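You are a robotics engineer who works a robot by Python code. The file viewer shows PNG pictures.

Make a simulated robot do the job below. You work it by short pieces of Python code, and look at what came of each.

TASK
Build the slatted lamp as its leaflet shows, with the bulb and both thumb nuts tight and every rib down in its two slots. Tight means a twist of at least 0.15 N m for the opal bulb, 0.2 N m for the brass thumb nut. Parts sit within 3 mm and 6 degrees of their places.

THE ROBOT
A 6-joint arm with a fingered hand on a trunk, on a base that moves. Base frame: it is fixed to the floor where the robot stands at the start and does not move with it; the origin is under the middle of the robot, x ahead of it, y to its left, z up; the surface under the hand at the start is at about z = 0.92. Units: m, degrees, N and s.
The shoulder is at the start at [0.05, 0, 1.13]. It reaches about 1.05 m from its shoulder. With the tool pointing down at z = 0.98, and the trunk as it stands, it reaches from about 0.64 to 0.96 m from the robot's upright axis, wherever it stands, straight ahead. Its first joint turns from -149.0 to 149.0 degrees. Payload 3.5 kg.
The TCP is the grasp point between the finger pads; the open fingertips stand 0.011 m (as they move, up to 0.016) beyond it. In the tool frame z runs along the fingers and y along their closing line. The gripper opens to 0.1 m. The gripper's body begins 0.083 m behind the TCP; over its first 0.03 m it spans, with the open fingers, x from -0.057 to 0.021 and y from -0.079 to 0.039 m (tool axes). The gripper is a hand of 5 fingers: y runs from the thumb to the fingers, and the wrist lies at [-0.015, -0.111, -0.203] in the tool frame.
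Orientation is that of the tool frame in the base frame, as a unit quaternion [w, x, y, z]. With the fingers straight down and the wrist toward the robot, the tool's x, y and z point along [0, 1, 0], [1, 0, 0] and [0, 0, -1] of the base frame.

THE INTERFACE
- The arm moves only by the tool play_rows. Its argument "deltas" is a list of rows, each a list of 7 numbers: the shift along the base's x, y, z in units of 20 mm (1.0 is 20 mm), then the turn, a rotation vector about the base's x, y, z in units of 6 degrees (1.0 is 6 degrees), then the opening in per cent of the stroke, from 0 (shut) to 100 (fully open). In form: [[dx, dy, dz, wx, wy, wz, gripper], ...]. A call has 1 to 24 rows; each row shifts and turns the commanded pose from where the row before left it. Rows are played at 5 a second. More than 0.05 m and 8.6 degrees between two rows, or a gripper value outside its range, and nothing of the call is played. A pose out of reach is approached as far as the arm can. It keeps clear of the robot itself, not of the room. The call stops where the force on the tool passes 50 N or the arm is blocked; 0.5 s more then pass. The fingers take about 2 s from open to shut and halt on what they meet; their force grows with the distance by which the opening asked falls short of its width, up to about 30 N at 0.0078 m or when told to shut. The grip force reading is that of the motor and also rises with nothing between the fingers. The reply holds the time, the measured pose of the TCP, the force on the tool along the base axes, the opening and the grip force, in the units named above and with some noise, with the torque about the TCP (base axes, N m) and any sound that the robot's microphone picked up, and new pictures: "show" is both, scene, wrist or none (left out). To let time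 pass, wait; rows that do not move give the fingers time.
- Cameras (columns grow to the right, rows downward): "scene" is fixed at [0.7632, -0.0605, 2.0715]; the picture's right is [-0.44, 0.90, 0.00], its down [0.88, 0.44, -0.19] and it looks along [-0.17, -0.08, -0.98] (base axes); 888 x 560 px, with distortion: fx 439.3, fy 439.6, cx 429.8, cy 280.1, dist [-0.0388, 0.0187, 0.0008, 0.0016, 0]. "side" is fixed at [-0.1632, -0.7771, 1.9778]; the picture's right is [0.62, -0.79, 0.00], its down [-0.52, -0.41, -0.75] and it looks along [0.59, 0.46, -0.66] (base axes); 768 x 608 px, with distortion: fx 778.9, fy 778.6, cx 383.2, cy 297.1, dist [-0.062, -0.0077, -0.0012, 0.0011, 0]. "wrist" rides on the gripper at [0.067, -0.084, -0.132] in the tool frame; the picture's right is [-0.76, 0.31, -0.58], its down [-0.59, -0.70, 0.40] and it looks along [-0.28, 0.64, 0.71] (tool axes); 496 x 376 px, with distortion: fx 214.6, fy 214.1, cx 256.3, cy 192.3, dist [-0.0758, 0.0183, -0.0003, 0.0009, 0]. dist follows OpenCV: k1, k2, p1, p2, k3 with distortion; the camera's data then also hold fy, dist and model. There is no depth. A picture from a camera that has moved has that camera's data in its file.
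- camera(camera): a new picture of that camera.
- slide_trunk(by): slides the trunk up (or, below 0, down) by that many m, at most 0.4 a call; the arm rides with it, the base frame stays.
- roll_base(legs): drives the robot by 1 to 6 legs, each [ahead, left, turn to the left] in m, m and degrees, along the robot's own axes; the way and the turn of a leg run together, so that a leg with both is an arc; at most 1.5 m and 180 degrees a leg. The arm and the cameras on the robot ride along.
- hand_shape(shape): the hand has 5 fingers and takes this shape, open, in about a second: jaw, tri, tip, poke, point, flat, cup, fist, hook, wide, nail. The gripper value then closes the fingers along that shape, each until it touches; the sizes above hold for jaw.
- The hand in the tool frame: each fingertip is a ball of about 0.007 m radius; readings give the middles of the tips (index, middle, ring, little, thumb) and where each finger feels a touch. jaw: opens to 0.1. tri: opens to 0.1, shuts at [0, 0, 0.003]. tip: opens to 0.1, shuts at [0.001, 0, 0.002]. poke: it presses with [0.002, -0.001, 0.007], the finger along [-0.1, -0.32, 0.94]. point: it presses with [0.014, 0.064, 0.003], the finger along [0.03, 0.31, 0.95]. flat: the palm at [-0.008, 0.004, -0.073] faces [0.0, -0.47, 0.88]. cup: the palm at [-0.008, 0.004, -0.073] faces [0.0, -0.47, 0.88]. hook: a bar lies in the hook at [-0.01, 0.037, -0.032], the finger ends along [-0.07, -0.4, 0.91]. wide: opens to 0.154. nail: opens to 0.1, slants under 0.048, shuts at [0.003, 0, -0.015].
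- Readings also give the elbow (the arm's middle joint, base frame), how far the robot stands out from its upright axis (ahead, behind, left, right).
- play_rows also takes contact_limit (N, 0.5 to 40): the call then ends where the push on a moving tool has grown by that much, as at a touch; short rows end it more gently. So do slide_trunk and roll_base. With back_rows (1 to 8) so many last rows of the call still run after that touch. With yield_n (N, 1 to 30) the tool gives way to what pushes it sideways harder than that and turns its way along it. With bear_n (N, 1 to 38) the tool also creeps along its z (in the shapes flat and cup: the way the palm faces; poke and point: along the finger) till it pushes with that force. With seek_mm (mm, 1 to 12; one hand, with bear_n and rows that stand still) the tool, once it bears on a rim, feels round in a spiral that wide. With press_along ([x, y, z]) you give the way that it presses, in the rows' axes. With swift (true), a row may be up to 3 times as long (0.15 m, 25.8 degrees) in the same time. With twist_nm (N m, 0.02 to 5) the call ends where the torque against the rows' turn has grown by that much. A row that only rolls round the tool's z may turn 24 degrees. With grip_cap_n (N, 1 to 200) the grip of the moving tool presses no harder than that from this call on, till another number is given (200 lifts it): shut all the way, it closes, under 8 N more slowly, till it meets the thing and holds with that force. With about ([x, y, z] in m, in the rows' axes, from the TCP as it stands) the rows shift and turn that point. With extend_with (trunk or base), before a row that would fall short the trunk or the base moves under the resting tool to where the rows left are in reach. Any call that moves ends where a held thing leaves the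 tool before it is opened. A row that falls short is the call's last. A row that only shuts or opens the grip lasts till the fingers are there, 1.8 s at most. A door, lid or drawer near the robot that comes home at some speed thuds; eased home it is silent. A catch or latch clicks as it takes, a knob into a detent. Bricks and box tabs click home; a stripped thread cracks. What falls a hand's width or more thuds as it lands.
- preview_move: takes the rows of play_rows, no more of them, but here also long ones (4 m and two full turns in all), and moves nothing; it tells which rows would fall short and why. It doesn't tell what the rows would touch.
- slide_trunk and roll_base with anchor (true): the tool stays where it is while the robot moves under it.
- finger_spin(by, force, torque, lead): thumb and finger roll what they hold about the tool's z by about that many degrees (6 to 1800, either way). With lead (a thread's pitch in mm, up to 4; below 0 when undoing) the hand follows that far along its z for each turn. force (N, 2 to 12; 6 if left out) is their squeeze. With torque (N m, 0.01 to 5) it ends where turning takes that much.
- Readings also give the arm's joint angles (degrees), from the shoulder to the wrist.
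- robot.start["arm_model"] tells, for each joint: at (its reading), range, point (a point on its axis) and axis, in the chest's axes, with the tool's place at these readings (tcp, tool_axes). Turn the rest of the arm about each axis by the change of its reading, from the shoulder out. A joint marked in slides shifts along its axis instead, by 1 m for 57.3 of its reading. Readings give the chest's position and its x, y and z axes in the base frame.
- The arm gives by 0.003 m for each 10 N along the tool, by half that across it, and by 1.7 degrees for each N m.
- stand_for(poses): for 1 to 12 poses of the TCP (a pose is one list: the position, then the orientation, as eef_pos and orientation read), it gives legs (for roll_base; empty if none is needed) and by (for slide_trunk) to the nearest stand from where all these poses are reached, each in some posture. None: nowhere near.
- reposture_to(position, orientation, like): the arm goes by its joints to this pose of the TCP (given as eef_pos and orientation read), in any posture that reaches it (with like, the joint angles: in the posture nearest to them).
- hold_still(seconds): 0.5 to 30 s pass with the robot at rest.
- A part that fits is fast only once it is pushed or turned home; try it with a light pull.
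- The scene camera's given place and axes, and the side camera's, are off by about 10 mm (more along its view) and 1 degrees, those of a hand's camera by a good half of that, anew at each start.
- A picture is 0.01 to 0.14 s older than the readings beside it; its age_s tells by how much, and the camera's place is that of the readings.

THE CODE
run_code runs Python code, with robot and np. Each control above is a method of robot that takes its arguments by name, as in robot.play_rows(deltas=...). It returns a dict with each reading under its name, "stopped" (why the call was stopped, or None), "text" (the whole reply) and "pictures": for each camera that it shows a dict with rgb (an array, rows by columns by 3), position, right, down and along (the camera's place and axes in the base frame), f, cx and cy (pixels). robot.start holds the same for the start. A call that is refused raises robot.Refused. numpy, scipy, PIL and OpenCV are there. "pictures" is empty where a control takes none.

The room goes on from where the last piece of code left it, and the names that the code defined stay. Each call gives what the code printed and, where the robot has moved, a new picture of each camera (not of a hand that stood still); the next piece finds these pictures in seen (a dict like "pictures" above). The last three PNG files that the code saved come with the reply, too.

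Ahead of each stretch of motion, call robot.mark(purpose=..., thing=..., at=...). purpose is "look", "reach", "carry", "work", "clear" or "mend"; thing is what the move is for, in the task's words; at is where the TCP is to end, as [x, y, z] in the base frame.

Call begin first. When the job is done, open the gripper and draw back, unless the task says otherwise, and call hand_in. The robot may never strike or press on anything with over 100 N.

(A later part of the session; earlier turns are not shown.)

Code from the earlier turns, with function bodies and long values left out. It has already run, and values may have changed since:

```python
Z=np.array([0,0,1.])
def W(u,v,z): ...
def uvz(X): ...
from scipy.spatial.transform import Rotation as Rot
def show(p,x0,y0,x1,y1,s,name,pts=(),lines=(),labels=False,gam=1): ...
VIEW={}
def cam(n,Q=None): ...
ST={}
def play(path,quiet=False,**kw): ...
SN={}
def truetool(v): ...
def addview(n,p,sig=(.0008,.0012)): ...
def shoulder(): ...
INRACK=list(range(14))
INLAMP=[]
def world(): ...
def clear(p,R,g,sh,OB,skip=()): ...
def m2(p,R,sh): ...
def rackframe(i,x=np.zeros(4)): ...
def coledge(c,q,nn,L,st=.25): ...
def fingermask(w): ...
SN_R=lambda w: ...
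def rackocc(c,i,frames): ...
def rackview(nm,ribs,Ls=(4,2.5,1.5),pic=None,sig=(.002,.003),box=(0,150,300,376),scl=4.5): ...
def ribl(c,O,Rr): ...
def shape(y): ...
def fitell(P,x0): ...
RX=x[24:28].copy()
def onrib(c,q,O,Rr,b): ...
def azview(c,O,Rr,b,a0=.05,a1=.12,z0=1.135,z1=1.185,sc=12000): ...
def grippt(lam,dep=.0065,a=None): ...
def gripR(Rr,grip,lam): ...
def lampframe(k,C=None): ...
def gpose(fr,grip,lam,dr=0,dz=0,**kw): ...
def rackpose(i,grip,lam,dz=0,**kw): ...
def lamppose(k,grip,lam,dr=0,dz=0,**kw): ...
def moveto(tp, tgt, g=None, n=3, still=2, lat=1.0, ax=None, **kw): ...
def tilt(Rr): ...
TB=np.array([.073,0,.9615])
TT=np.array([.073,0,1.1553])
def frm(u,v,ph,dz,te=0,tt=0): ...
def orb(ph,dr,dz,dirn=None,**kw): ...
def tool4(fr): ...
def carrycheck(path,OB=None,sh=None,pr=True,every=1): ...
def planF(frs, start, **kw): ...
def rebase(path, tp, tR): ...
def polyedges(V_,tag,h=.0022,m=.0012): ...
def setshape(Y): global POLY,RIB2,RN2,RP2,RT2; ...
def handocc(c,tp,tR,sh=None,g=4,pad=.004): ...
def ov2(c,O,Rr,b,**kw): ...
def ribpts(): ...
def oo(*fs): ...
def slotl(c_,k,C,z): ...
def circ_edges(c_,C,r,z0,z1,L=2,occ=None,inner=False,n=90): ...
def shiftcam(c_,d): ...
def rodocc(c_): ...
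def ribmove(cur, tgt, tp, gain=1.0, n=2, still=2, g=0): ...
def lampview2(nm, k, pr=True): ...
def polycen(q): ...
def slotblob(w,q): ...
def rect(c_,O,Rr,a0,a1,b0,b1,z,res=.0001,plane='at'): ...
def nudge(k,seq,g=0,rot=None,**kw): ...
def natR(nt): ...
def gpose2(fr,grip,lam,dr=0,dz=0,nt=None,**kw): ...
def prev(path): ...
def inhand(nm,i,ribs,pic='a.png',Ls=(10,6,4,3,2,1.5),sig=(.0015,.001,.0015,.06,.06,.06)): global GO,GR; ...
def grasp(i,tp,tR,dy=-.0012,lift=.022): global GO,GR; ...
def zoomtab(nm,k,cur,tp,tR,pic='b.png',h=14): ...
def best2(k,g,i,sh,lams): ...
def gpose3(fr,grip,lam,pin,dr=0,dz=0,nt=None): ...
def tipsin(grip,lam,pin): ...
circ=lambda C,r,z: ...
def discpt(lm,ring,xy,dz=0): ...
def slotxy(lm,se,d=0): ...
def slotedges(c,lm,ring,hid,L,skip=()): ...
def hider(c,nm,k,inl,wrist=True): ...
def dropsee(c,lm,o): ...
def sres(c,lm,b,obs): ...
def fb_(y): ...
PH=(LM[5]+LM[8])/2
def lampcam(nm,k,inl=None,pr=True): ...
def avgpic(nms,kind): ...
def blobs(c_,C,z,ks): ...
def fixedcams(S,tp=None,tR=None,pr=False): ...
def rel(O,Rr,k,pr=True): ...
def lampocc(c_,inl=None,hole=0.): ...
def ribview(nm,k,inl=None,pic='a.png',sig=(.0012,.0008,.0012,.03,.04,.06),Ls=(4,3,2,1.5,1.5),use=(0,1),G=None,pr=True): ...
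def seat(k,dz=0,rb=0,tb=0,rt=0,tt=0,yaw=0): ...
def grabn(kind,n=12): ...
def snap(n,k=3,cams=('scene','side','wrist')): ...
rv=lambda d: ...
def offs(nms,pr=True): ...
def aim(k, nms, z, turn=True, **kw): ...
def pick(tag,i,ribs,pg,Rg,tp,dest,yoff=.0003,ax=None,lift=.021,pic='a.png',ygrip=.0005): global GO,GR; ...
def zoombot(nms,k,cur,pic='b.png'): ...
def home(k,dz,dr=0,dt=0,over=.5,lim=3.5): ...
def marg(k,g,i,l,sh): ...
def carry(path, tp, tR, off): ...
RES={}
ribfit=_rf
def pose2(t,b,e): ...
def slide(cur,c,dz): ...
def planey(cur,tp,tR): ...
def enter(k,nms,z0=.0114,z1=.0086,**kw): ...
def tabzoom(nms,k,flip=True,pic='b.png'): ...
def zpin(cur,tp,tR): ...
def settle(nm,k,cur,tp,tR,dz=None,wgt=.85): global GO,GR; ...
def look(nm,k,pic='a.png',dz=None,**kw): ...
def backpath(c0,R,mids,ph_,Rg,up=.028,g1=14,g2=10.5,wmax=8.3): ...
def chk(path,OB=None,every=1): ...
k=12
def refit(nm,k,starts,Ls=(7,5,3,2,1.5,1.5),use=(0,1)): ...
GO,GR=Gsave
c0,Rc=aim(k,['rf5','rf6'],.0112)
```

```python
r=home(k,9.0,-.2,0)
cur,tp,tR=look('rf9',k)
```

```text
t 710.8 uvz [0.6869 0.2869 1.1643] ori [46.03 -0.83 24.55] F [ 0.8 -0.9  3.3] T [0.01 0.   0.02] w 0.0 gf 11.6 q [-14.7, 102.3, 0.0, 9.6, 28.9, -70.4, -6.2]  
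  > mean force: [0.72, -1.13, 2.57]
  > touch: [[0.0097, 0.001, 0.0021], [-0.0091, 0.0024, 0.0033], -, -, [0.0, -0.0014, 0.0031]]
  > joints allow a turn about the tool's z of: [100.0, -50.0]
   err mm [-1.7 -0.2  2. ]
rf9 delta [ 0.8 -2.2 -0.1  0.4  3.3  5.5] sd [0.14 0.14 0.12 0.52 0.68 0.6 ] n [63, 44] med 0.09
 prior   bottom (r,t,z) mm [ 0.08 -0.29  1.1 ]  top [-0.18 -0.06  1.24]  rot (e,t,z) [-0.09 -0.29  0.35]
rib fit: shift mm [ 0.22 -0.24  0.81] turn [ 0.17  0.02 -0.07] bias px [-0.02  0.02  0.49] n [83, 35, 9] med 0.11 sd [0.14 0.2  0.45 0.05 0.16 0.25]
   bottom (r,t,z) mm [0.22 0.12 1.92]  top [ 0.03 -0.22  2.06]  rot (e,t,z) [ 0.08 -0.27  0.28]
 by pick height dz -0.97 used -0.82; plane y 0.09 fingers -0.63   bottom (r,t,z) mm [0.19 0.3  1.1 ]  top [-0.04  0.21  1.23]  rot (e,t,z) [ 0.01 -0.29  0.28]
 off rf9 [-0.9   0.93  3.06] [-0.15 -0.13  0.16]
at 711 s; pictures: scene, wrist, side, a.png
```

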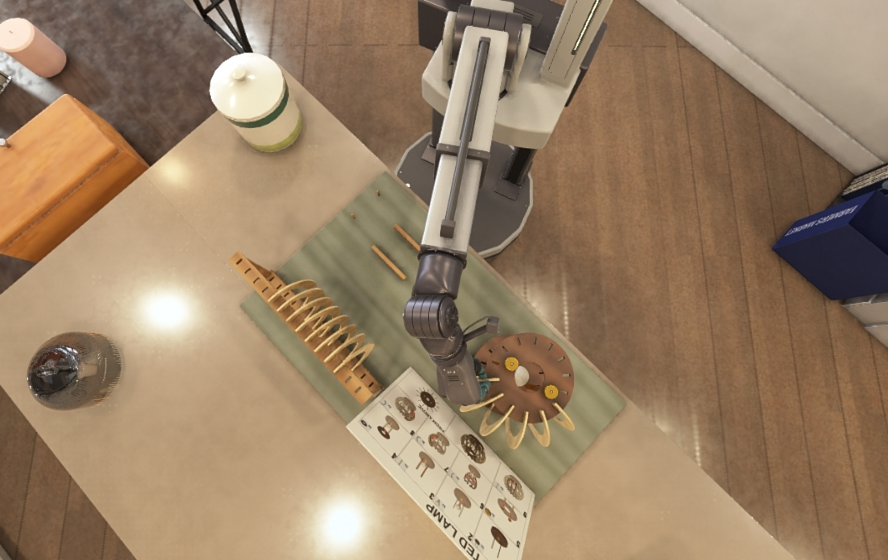

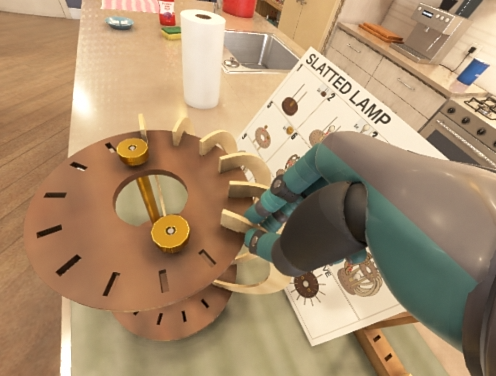

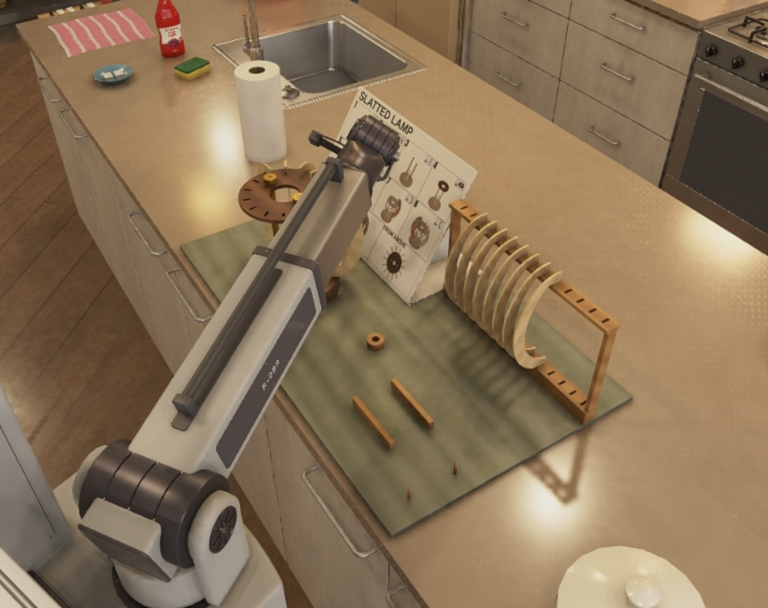

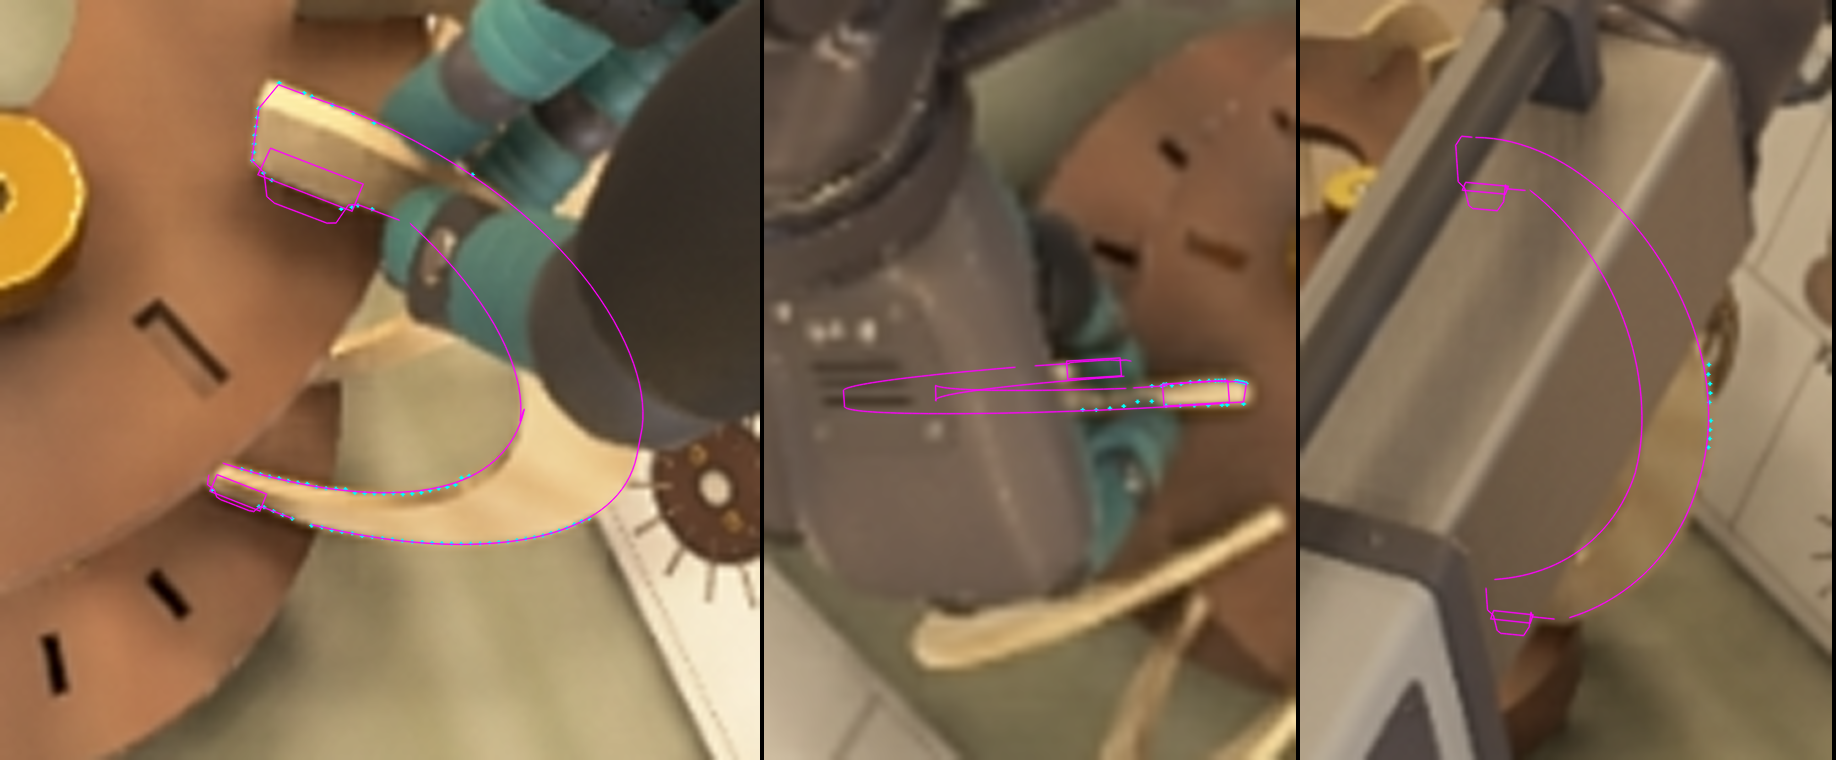

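```python
INLAMP.append(12); c0,R=ST['cp'].copy()+Z*.0015,ST['cR'].copy()
lam=26; PIN_next=grippt(lam); pg,Rg=gpose2(rackframe(4,RX),'B',lam); ph_=pg-Rg[:,2]*.028
pb=backpath(c0,R,[((.73,.19,1.205),(20,3,23),13),((.785,.03,1.21),(-28,6,23),11),((.82,-.085,1.203),(-68,6,25),10.5)],ph_,Rg)
def summ(path,OB=None):
    OB=OB or world(); sh=shoulder(); mm=np.min([m2(p,R,sh) for p,R,g in path],0); cl=min(clear(p,R,g,sh,OB)[0] for p,R,g in path); print(len(path),mm.round(1),cl); return mm,cl
def goback(c0,R,pb,pg):
    robot.mark(purpose='clear',thing='rib',at=[float(a) for a in pb[0][0]])
    r=play([(c0,R,0),(c0,R,14),(c0+(pb[0][0]-c0)*.4,R,14),pb[0]])
    if r['stopped']: return r
    robot.mark(purpose='reach',thing='rib',at=[float(a) for a in pg])
    return play(pb[1:]+[pb[-1]]*2)
mm,cl=summ(pb)
if mm.min()>8 and cl[0]>.01:
    r=goback(c0,R,pb,pg); PIN=PIN_next
    snap('rg1'); rackview('rg1',[4,5,6,7],Ls=(6,4,2.5,1.5)); tp,tR=truetool('rg1'); print((Rg.T@(pg-tp)*1e3).round(1),np.degrees(Rot.from_matrix(Rg.T@tR).as_rotvec()).round(1))
```

```text
18 [24.8 66. ] (0.014666513973618116, 'thumb', 'lampribs')
t 712.9 uvz [0.691  0.2839 1.1916] ori [46.   -0.94 24.49] F [-1.7 -0.7 -0.4] T [-0.    0.01  0.01] w 0.0165 gf 0.0 q [-14.2, 104.6, 0.0, 10.1, 28.7, -72.7, -5.4]  
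  > joints allow a turn about the tool's z of: [100.0, -50.0]
   err mm [-2.   0.6  1.5]
t 716.8 uvz [ 0.8324 -0.1248  1.1903] ori [-82.87   5.32  25.66] F [-0.5  0.7 -0.4] T [0.   0.02 0.  ] w 0.0113 gf 0.1 q [-0.7, 104.1, 0.0, 7.9, -46.6, -90.2, 106.5]  
  > mean force: [-0.24, 0.31, 0.1]
  > joints allow a turn about the tool's z of: [50.0, -240.0]
   err mm [-1.8 -0.6  0.9]
rg1 delta [ 0.6  0.3  1.1 -0.7 -0.3 -1.1] n 434 med |res| 0.13
[ 1.   0.5 28.4] [-0.   0.1 -0.1]
at 717 s; pictures: scene, wrist, side
```

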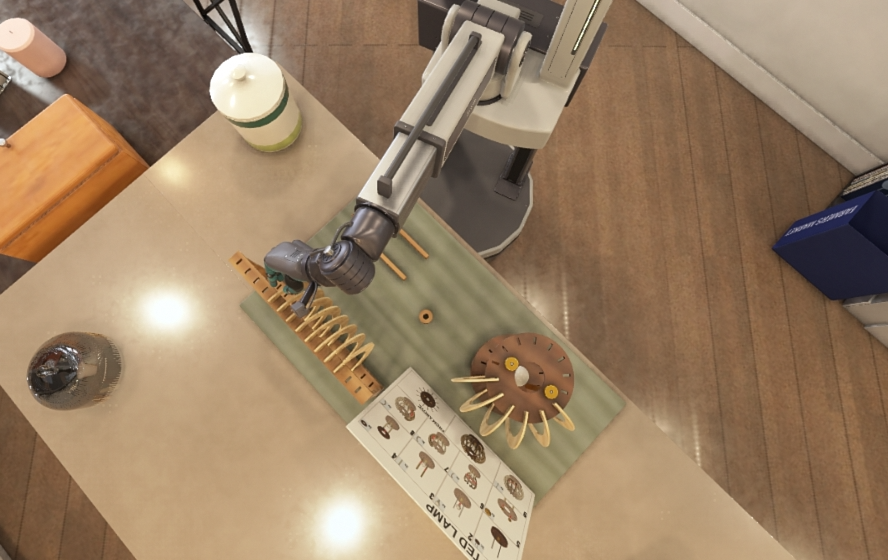

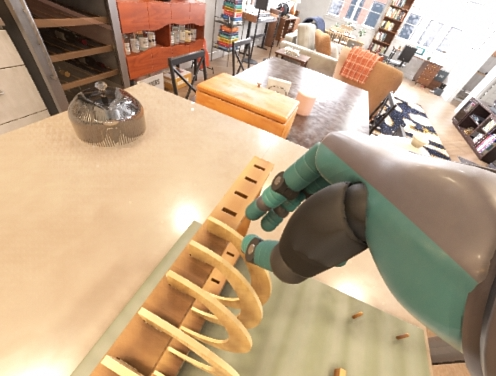

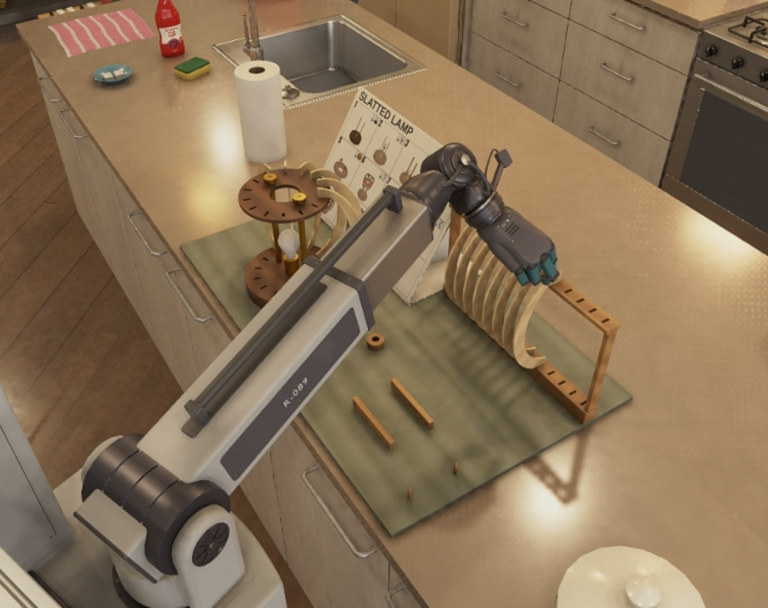

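```python
def inhand(nm,i,ribs,pic='a.png',Ls=(6,4,3,2,1.5),sig=(.0015,.001,.0015,.08,.06,.12)):
    global GO,GR
    S=SN[nm]; w=S['wrist']
    if ribs: c,D=rackview(nm,ribs)
    else: addview(nm,w); c=cam(nm)
    tp,tR=truetool(nm); O0,R0=tp+tR@GO,tR@GR; fr={j:rackframe(j,RX) for j in INRACK}; M=fingermask(w); oc=rackocc(c,-1,fr) if INRACK else None; pin=np.array([PIN[0],0,PIN[1]]); P=O0+R0@pin; res=[]
    for s in [(a,0,b) for a in(0,-4,4) for b in(0,-7,7)]:
        R1=R0@Rot.from_rotvec(np.radians(s)).as_matrix()
        try: O,Rr,DD=ribfit(c,P-R1@pin,R1,PIN,Ls=Ls,sig=sig,mask=M,occ=oc,pr=False)
        except Exception as e: continue
        res.append((float((RES['w']*np.exp(-(RES['e']/.4)**2)).sum()),s,O,Rr,DD))
    res.sort(key=lambda a:-a[0])
    for sc,s,O,Rr,DD in res[:5]: print('  %.1f'%sc,s,np.degrees(Rot.from_matrix(R0.T@Rr).as_rotvec()).round(1),((R0.T@(O+Rr@pin-P))*1e3).round(1))
    _,_,O,Rr,DD=res[0]; GO,GR=tR.T@(O-tp),tR.T@Rr
    print('normal',GR[:,1].round(3),'pin in tool',((GO+GR@pin)*1e3).round(1),'top tab',uvz(O+Rr@TT).round(4),'bottom',uvz(O+Rr@TB).round(4))
    if pic: show(w,60,100,340,376,3.6,pic,lines=ribl(c,O,Rr),pts=DD[0][2])
    return (O,Rr),tp,tR
k=11
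O_,R_=seat(k); dest=O_+R_@[PIN[0],0,PIN[1]]
res=pick('rg',4,[4,5,6,7],pg,Rg,tp,dest)
if res: cur,tp,tR=res; ZP=zpin(cur,tp,tR); print(ZP)
```

```text
t 717.8 uvz [ 0.8464 -0.1275  1.1649] ori [-82.75   5.36  25.54] F [ 0.  -0.3  0.7] T [ 0.01  0.03 -0.02] w 0.0113 gf 0.1 q [-0.1, 101.6, 0.0, 8.3, -46.5, -88.1, 107.8]  
  > mean force: [-0.1, 0.32, -0.43]
  > joints allow a turn about the tool's z of: [70.0, -260.0]
   err mm [-1.1 -1.5  0.5]
rg2 delta [-0.  -0.5 -1.1 -1.   0.4 -0.2] n 342 med |res| 0.15
left to go (tool xyz) mm [-0.3 -0.9  0.3]
t 719.7 uvz [ 0.8465 -0.1245  1.1639] ori [-82.75   5.36  25.54] F [ 0.6  0.5 -0.7] T [-0.04  0.01  0.03] w 0.0013 gf 12.9 q [-0.3, 101.5, 0.0, 8.3, -46.5, -88.1, 107.9]  
  > mean force: [0.55, 0.35, -0.09]
  > touch: [[0.0085, 0.0046, 0.0017], [-0.008, 0.0008, 0.0039], -, -, [0.0003, -0.0017, 0.0025]]
  > joints allow a turn about the tool's z of: [70.0, -260.0]
   err mm [-0.9  0.1 -0. ]
t 720.8 uvz [ 0.8456 -0.1252  1.1863] ori [-82.75   5.36  25.54] F [-0.6 -0.5 -0.1] T [0.02 0.01 0.02] w 0.0013 gf 12.2 q [-0.3, 103.4, 0.0, 8.6, -46.4, -89.4, 106.6]  
  > mean force: [-0.06, 0.24, 0.49]
  > touch: [[0.0089, 0.0037, 0.0018], [-0.0081, 0.0006, 0.0036], -, -, [0.0005, -0.0018, 0.0018]]
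  > joints allow a turn about the tool's z of: [60.0, -250.0]
   err mm [-1.7 -0.6  1.4]
[[0.0076, 0.009, 0.0027], [-0.0091, 0.0056, 0.0037], [-0.0239, -0.0201, -0.0536], [-0.032, -0.0173, -0.0619], [0.0013, -0.0059, 0.0019]]
rg3 delta [ 0.3  1.3 -1.5 -1.3  0.5  0.2] n 314 med |res| 0.19
  45.8 (0, 0, -7) [-1.8  0.7 -3.9] [-1.2  0.3  0.4]
  35.9 (-4, 0, 7) [-1.4  0.7 -1.9] [-0.7 -0.4 -3.2]
  35.4 (0, 0, 0) [-1.4  0.6 -2.1] [-0.8 -0.2 -3.6]
  35.2 (0, 0, 7) [-1.4  0.7 -2.1] [-0.7 -0.2 -3.5]
  24.0 (-4, 0, -7) [-4.2  1.3  2.1] [-0.3 -0.1 -0.4]
normal [-0.198  0.98   0.035] pin in tool [1.3 0.9 3.2] top tab [ 0.8698 -0.1264  1.1781] bottom [ 0.8723 -0.1202  0.9844]
1.1611160196026873
at 721 s; pictures: scene, wrist, side, a.png
```

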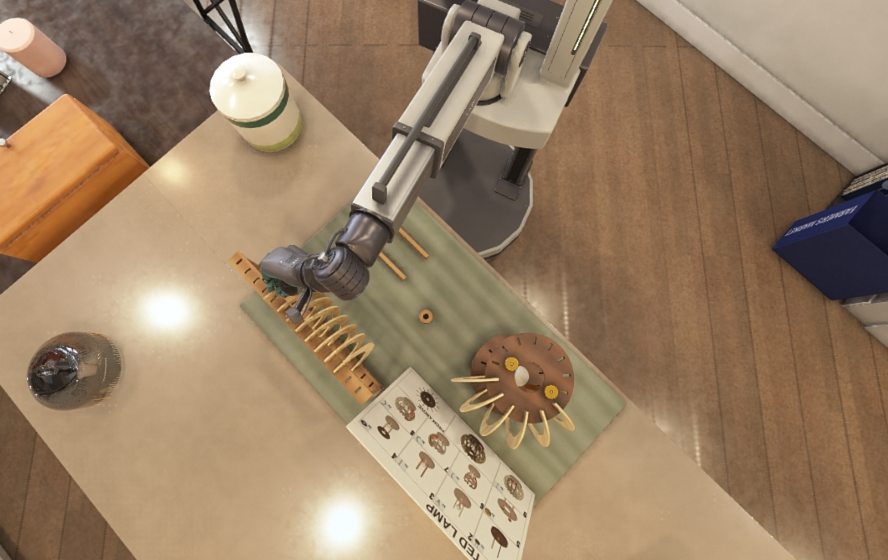

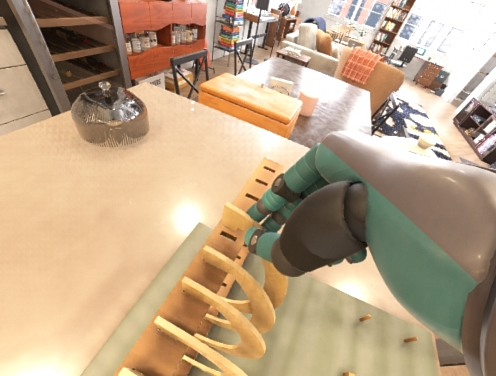

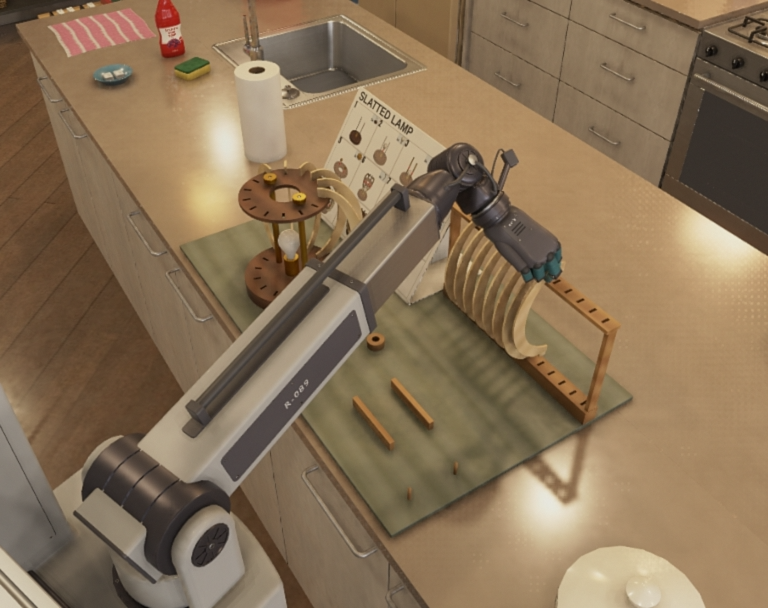

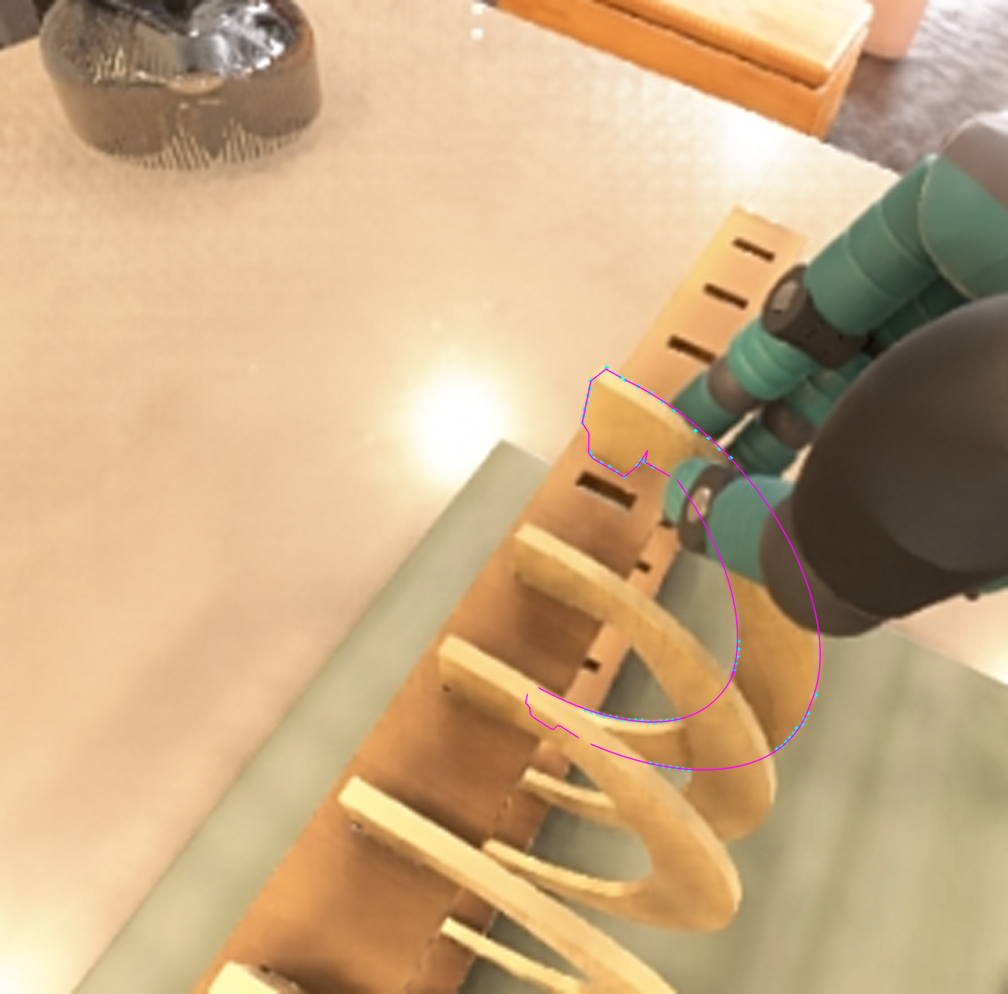

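```python
phi=PH+k*360/14; v0=uvz(cur[0]+cur[1]@TT)[1]; print(phi,v0)
frs=[frm(.83,v0-.002,180,.024),frm(.787,v0+.002,188,.029),frm(.768,-.04,222,.034),frm(.725,.105,262,.03),frm(.675,.21,283,.027),orb(phi-1,.028,.024,phi-2),orb(phi,.009,.021,phi-.5),orb(phi,.002,.018),seat(k,.0128)]
path=planF(frs,cur,wmax=8.2); print(len(path)); print(carrycheck(path,pr=True))
```

```text
292.1300629829655 -0.12637040340938743
19
[ 0.827 -0.126  1.187] [-80.   7.  25.] [ 26. 127.] [(12, 'rib', 'rackframe'), (22, 'rib', 'ribs'), (21, 'thumb', 'ribs')]
[ 0.79  -0.128  1.189] [-75.   7.  25.] [28. 81.] [(25, 'rib', 'slats'), (26, 'rib', 'ribs'), (46, 'thumb', 'ribs')]
[ 0.762 -0.126  1.193] [-68.   7.  25.] [31. 41.] [(23, 'rib', 'ribs'), (29, 'rib', 'slats'), (69, 'thumb', 'ribs')]
[ 0.756 -0.117  1.195] [-60.   7.  25.] [30. 24.] [(16, 'rib', 'ribs'), (31, 'rib', 'slats'), (72, 'index', 'ribs')]
[ 0.754 -0.1    1.196] [-52.   7.  25.] [30. 13.] [(19, 'rib', 'ribs'), (32, 'rib', 'slats'), (70, 'index', 'ribs')]
[ 0.753 -0.08   1.197] [-45.   7.  25.] [29.  7.] [(20, 'rib', 'ribs'), (33, 'rib', 'slats'), (71, 'index', 'ribs')]
[ 0.751 -0.059  1.198] [-37.   7.  25.] [29.  3.] [(24, 'rib', 'ribs'), (33, 'rib', 'slats'), (72, 'index', 'ribs')]
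[ 0.747 -0.038  1.198] [-29.   7.  25.] [29. -1.] [(30, 'rib', 'ribs'), (33, 'rib', 'slats'), (74, 'index', 'ribs')]
[ 0.743 -0.014  1.197] [-21.   7.  25.] [29. -1.] [(33, 'rib', 'slats'), (38, 'rib', 'ribs'), (77, 'index', 'ribs')]
[0.737 0.012 1.196] [-13.   7.  25.] [29.  1.] [(32, 'rib', 'slats'), (46, 'rib', 'ribs'), (80, 'index', 'ribs')]
[0.731 0.041 1.195] [-6.  7. 25.] [30.  7.] [(31, 'rib', 'slats'), (56, 'rib', 'ribs'), (85, 'index', 'ribs')]
[0.724 0.071 1.194] [ 2.  7. 25.] [30. 14.] [(30, 'rib', 'slats'), (70, 'rib', 'ribs'), (90, 'index', 'ribs')]
[0.713 0.105 1.193] [10.  7. 25.] [31. 24.] [(29, 'rib', 'slats'), (77, 'rib', 'ribs'), (96, 'curled', 'ribs')]
[0.699 0.14  1.192] [17.  7. 25.] [31. 33.] [(28, 'rib', 'slats'), (84, 'rib', 'lampribs'), (105, 'curled', 'ribs')]
[0.684 0.175 1.191] [24.  7. 25.] [31. 44.] [(27, 'rib', 'slats'), (62, 'rib', 'lampribs'), (91, 'index', 'lampribs')]
[0.67 0.21 1.19] [29.  7. 25.] [32. 57.] [(25, 'rib', 'slats'), (29, 'rib', 'lamp'), (62, 'index', 'lamp')]
[0.658 0.246 1.186] [34.  7. 25.] [33. 72.] [(12, 'rib', 'lamp'), (22, 'rib', 'slats'), (30, 'index', 'lamp')]
[0.653 0.261 1.181] [35.  7. 25.] [34. 77.] [(6, 'rib', 'lamp'), (8, 'rib', 'nuts'), (17, 'thumb', 'lamp')]
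[0.653 0.262 1.177] [35.  7. 24.] [34. 76.] [(2, 'rib', 'lamp'), (6, 'rib', 'nuts'), (13, 'thumb', 'lamp')]
(array([25.8, -1.1]), (0.0019509859470450376, 'rib', 'lamp'), (0.01316612455303278, 'thumb', 'lamp'))
at 721 s; pictures: none, as the robot has not moved
```

```python
frs=[frm(.83,v0-.002,180,.024),frm(.788,v0+.002,188,.029),frm(.776,-.035,224,.034),frm(.735,.105,264,.03),frm(.678,.21,284,.027),orb(phi-1,.028,.024,phi-2),orb(phi,.009,.021,phi-.5),orb(phi,.002,.018),seat(k,.0128)]
path=planF(frs,cur,wmax=8.2); cc=carrycheck(path,pr=False); print(len(path),cc)
def look2(nm,k,**kw):
    # as look, but from several starts
    global GO,GR
    snap(nm); tp,tR=truetool(nm) if nm in VIEW else (None,None)
    c=lampcam(nm,k,INLAMP,False); tp,tR=truetool(nm); O0,R0=tp+tR@GO,tR@GR; pin=np.array([PIN[0],0,PIN[1]]); P=O0+R0@pin; res=[]
    for s in [(0,0,0),(2.5,0,0),(-2.5,0,0),(0,0,4),(0,0,-4)]:
        R1=R0@Rot.from_rotvec(np.radians(s)).as_matrix(); O,Rr,DD=ribfit(c,P-R1@pin,R1,PIN,Ls=(6,4,3,2,1.5),sig=(.0012,.0008,.0012,.06,.04,.08),mask=fingermask(SN[nm]['wrist']),occ=oo(lampocc(c,INLAMP),rodocc(c)),pr=False)
        res.append((float((RES['w']*np.exp(-(RES['e']/.4)**2)).sum()),s,O,Rr))
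    print([(round(a[0]),np.degrees(Rot.from_matrix(R0.T@a[3]).as_rotvec()).round(1).tolist()) for a in res]); b=max(res,key=lambda a:a[0])
    if b[0]>res[0][0]*1.15 or np.degrees(Rot.from_matrix(R0.T@b[3]).magnitude())>1.5: GO,GR=tR.T@(b[2]-tp),tR.T@b[3]
    cur,tp,tR=ribview(nm,k,**kw); cur=settle(nm,k,cur,tp,tR); offs([nm]); return cur,tp,tR
if cc[0][1]>4 and cc[1][0]>.0015:
    r=carry(path,tp,tR,W(-.7,1.3,1.2)*1e-3)
    if r and not r['stopped']: cur,tp,tR=look2('rg4',k)
```

```text
19 (array([25.8,  8. ]), (0.0019509859470450376, 'rib', 'lamp'), (0.01316612455303278, 'thumb', 'lamp'))
t 725.1 uvz [0.6512 0.2604 1.177 ] ori [34.88  7.61 24.23] F [-0.6 -1.  -1. ] T [0.01 0.   0.01] w 0.0009 gf 12.4 q [-17.3, 104.0, 0.0, 4.3, 18.9, -57.9, 8.3]  
  > mean force: [-0.42, -0.32, -0.31]
  > touch: [[0.0085, 0.004, 0.0023], [-0.0087, 0.001, 0.004], -, -, [-0.0009, -0.0022, 0.0034]]
  > joints allow a turn about the tool's z of: [110.0, -70.0]
   err mm [-2.3 -0.1  1.5]
[(96, [-1.0, 0.8, 0.9]), (29, [2.0, -0.0, -4.7]), (96, [-1.0, 0.8, 0.9]), (96, [-1.0, 0.8, 0.9]), (96, [-1.0, 0.8, 0.9])]
rg4 delta [ 0.9 -1.9  1.1  0.8  1.3  5.7] sd [0.2  0.14 0.16 0.48 0.91 0.67] n [70, 58] med 0.09
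 prior   bottom (r,t,z) mm [-1.93 -4.69 16.24]  top [-0.09 -2.58 16.37]  rot (e,t,z) [-0.54  0.35  1.18]
rib fit: shift mm [-0.14  1.06 -1.27] turn [-0.17 -0.22  0.1 ] bias px [ 0.01 -0.12  0.32] n [130, 33, 52] med 0.11 sd [0.15 0.19 0.27 0.05 0.12 0.21]
   bottom (r,t,z) mm [-1.29 -4.29 14.89]  top [-0.2  -1.62 15.01]  rot (e,t,z) [-0.71  0.13  1.28]
 by pick height dz -1.03 used -0.88; plane y 0.72 fingers 0.65   bottom (r,t,z) mm [-1.37 -4.05 14.02]  top [-0.4  -1.   14.14]  rot (e,t,z) [-0.82  0.09  1.28]
 off rg4 [-1.26  1.74  2.14] [-0.11 -0.44  0.31]
at 725 s; pictures: scene, wrist, side, a.png
```

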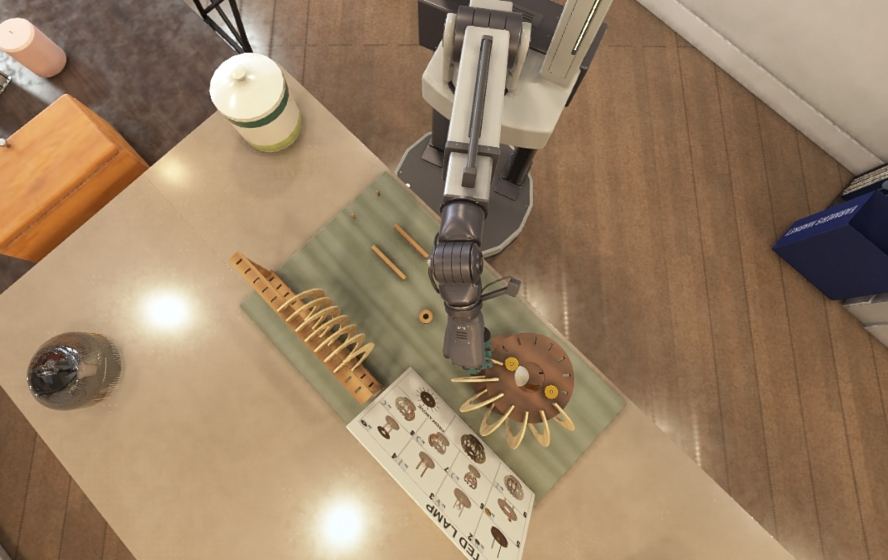

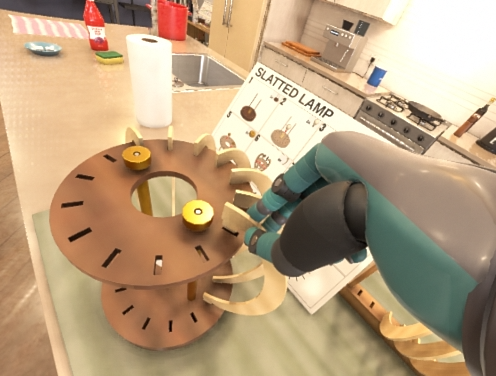

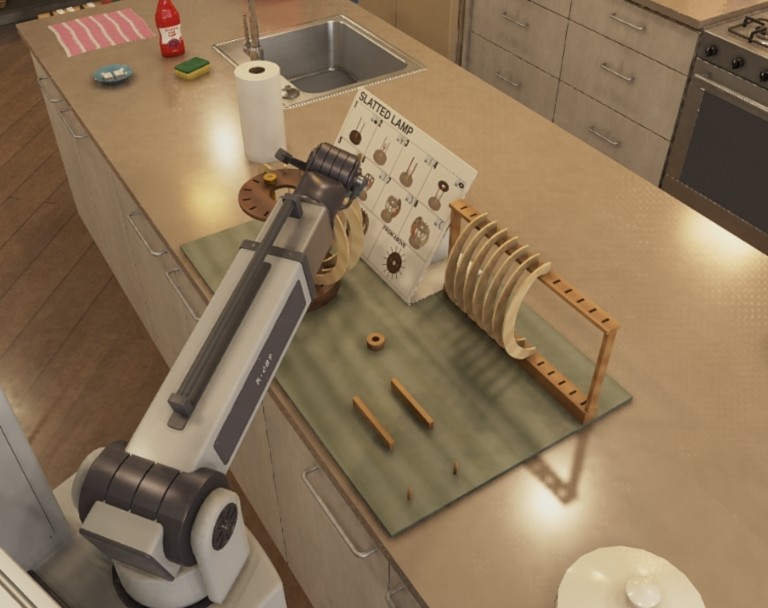

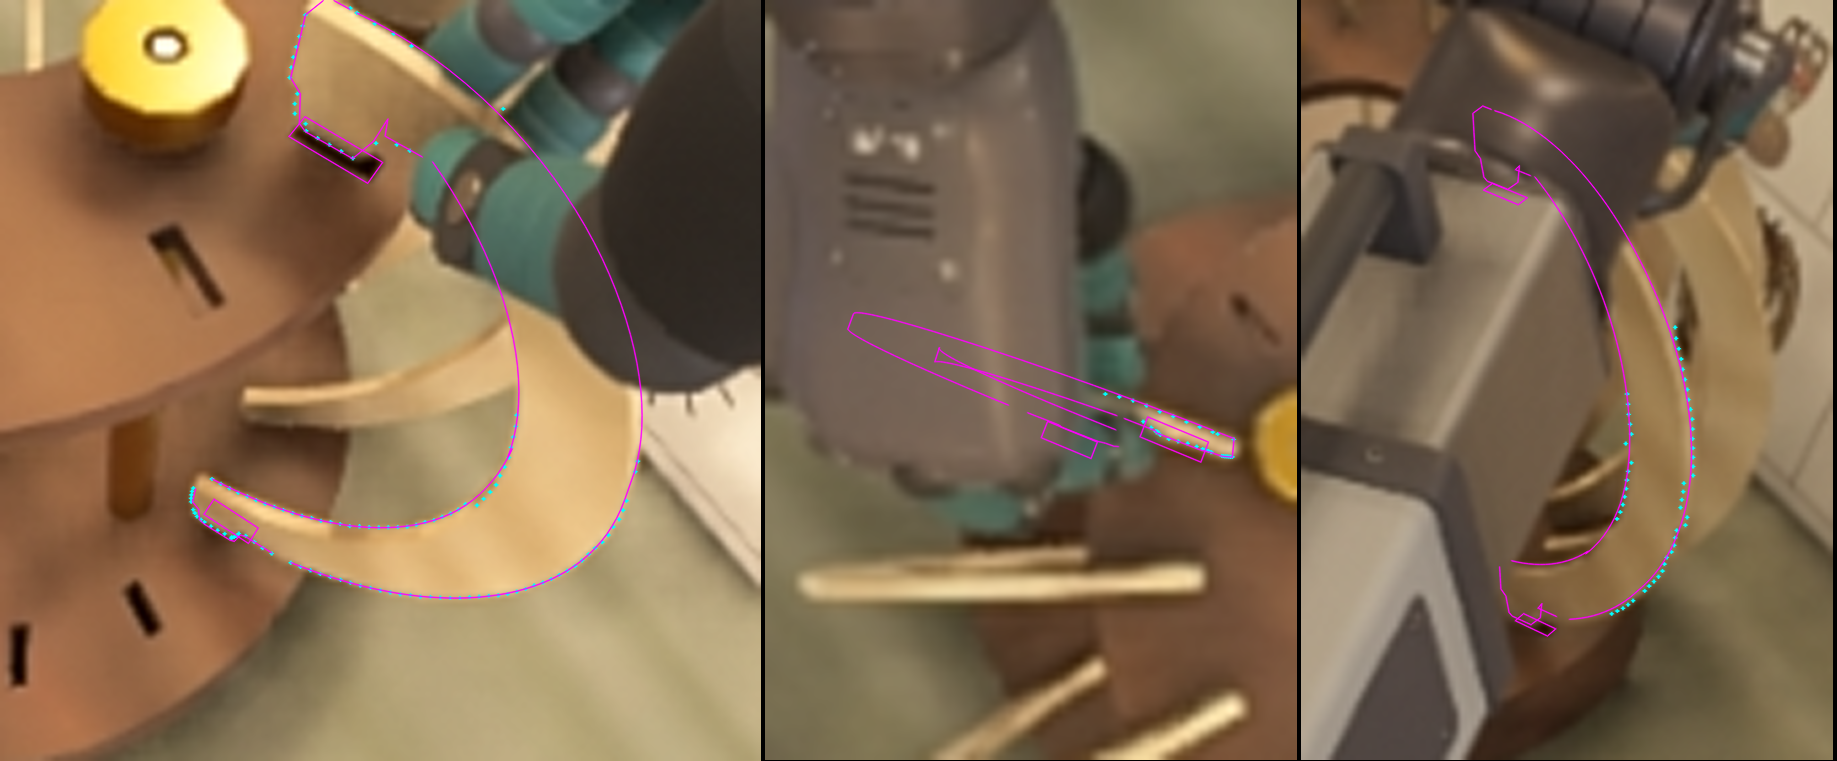

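```python
ZP=1.1613
def trim(k,nms,z,**kw):
    c0,Rc=aim(k,nms,z,**kw); print('move',(lampframe(k)[1].T@(c0-ST['cp'])*1e3).round(2), np.degrees(lampframe(k)[1].T@Rot.from_matrix(Rc@ST['cR'].T).as_rotvec()).round(2))
    return play([(c0,Rc,0)]*3)
r=trim(k,['rg4'],.0118)
cur,tp,tR=look('rg5',k)
```

```text
off rg4 [-1.26  1.74  2.14] [-0.11 -0.44  0.31]
move [ 0.33  0.22 -2.08] [ 0.89 -0.31 -1.28]
t 725.8 uvz [0.6517 0.2601 1.1742] ori [33.57  8.34 23.77] F [-1.   0.1 -0.2] T [0.   0.02 0.  ] w 0.0003 gf 11.7 q [-17.7, 103.8, 0.0, 4.1, 17.1, -56.5, 10.1]  
  > mean force: [-0.05, -0.19, -0.61]
  > touch: [[0.0094, 0.0048, 0.0013], [-0.008, -0.001, 0.0035], -, -, [-0.001, -0.0022, 0.0029]]
  > joints allow a turn about the tool's z of: [110.0, -80.0]
   err mm [-2.1 -0.3  0.8]
rg5 delta [-0.3 -1.4  0.1  0.1  0.6  6.2] sd [0.19 0.12 0.14 0.45 0.85 0.6 ] n [70, 60] med 0.09
 prior   bottom (r,t,z) mm [ 0.39 -0.37 11.62]  top [ 0.46  0.34 11.76]  rot (e,t,z) [-0.13 -0.18 -0.25]
rib fit: shift mm [ 0.25 -0.67  0.25] turn [ 0.08  0.9  -0.28] bias px [ 0.02 -0.16  0.29] n [128, 33, 62] med 0.13 sd [0.16 0.17 0.25 0.05 0.1  0.19]
   bottom (r,t,z) mm [-2.64 -0.61 12.22]  top [ 0.47 -0.2  12.35]  rot (e,t,z) [-0.05  0.72 -0.54]
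 by pick height dz -0.58 used -0.50; plane y 0.42 fingers 1.00   bottom (r,t,z) mm [-2.69 -0.47 11.73]  top [ 0.37  0.16 11.85]  rot (e,t,z) [-0.11  0.7  -0.54]
 off rg5 [-0.83  1.44  1.95] [-0.17 -0.23  0.05]
at 726 s; pictures: scene, wrist, side, a.png
```

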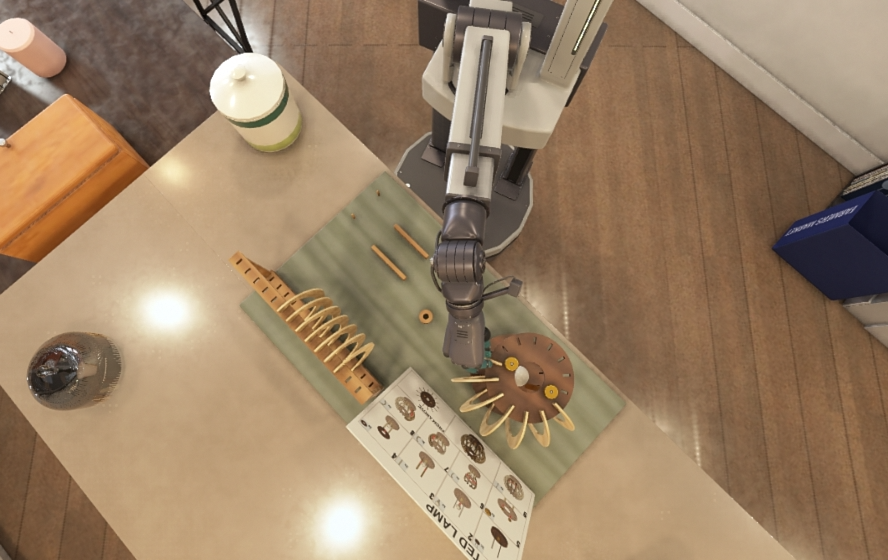

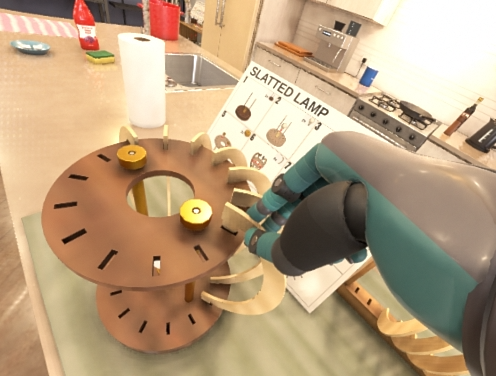

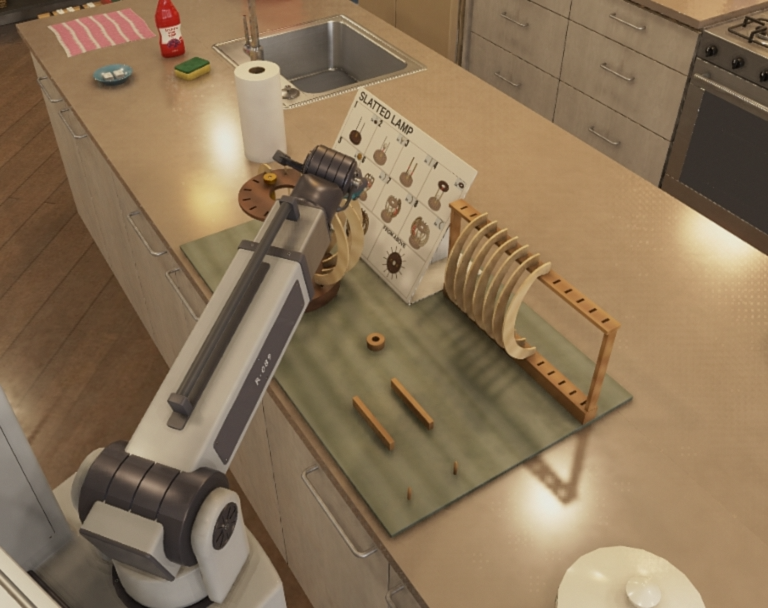

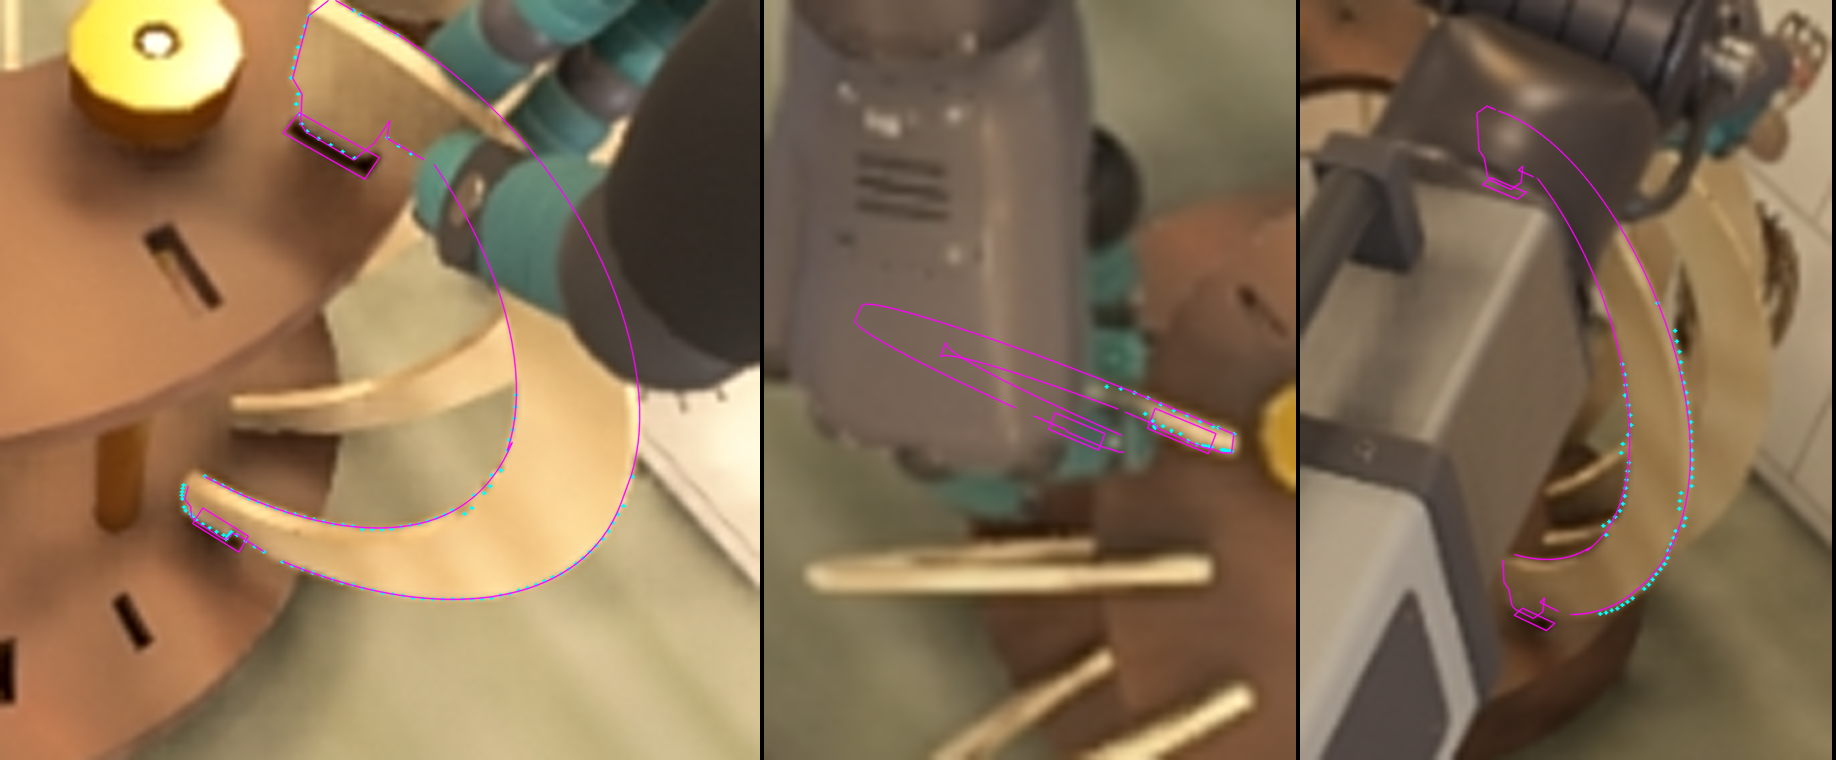

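```python
r=trim(k,['rg4','rg5'],.0114)
cur,tp,tR=look('rg6',k)
```

```text
off rg4 [-1.26  1.74  2.14] [-0.11 -0.44  0.31]
 off rg5 [-0.83  1.44  1.95] [-0.17 -0.23  0.05]
move [-0.39  0.16 -0.04] [ 0.08 -0.89  0.41]
t 726.5 uvz [0.6514 0.2604 1.1741] ori [33.79  8.32 22.68] F [0.8 0.2 0.6] T [ 0.01  0.03 -0.01] w 0.0003 gf 12.2 q [-18.0, 103.9, 0.0, 4.1, 16.2, -56.8, 9.8]  
  > mean force: [-0.23, 0.07, 0.19]
  > touch: [[0.009, 0.0047, 0.0024], [-0.0079, -0.0004, 0.0046], -, -, [-0.0012, -0.002, 0.0026]]
  > joints allow a turn about the tool's z of: [110.0, -70.0]
   err mm [-2.5 -0.4  0.7]
rg6 delta [ 0.9 -0.9  0.5  1.2  4.   4. ] sd [0.2  0.12 0.15 0.49 0.94 0.63] n [70, 58] med 0.09
 prior   bottom (r,t,z) mm [ 0.3  -0.26 11.43]  top [ 0.28  0.31 11.57]  rot (e,t,z) [-0.09 -0.21 -0.19]
rib fit: shift mm [-0.01 -0.06  0.16] turn [-0.12  0.27  0.13] bias px [ 0.05 -0.01  0.2 ] n [130, 31, 68] med 0.15 sd [0.16 0.15 0.25 0.05 0.11 0.19]
   bottom (r,t,z) mm [-0.69 -0.8  11.69]  top [ 0.2   0.17 11.83]  rot (e,t,z) [-0.21  0.06 -0.06]
 by pick height dz -0.25 used -0.21; plane y 0.52 fingers 1.00   bottom (r,t,z) mm [-0.7  -0.74 11.48]  top [ 0.16  0.33 11.62]  rot (e,t,z) [-0.24  0.05 -0.06]
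 off rg6 [-0.7   1.47  2.08] [-0.21 -0.18 -0.02]
at 727 s; pictures: scene, wrist, side, a.png
```

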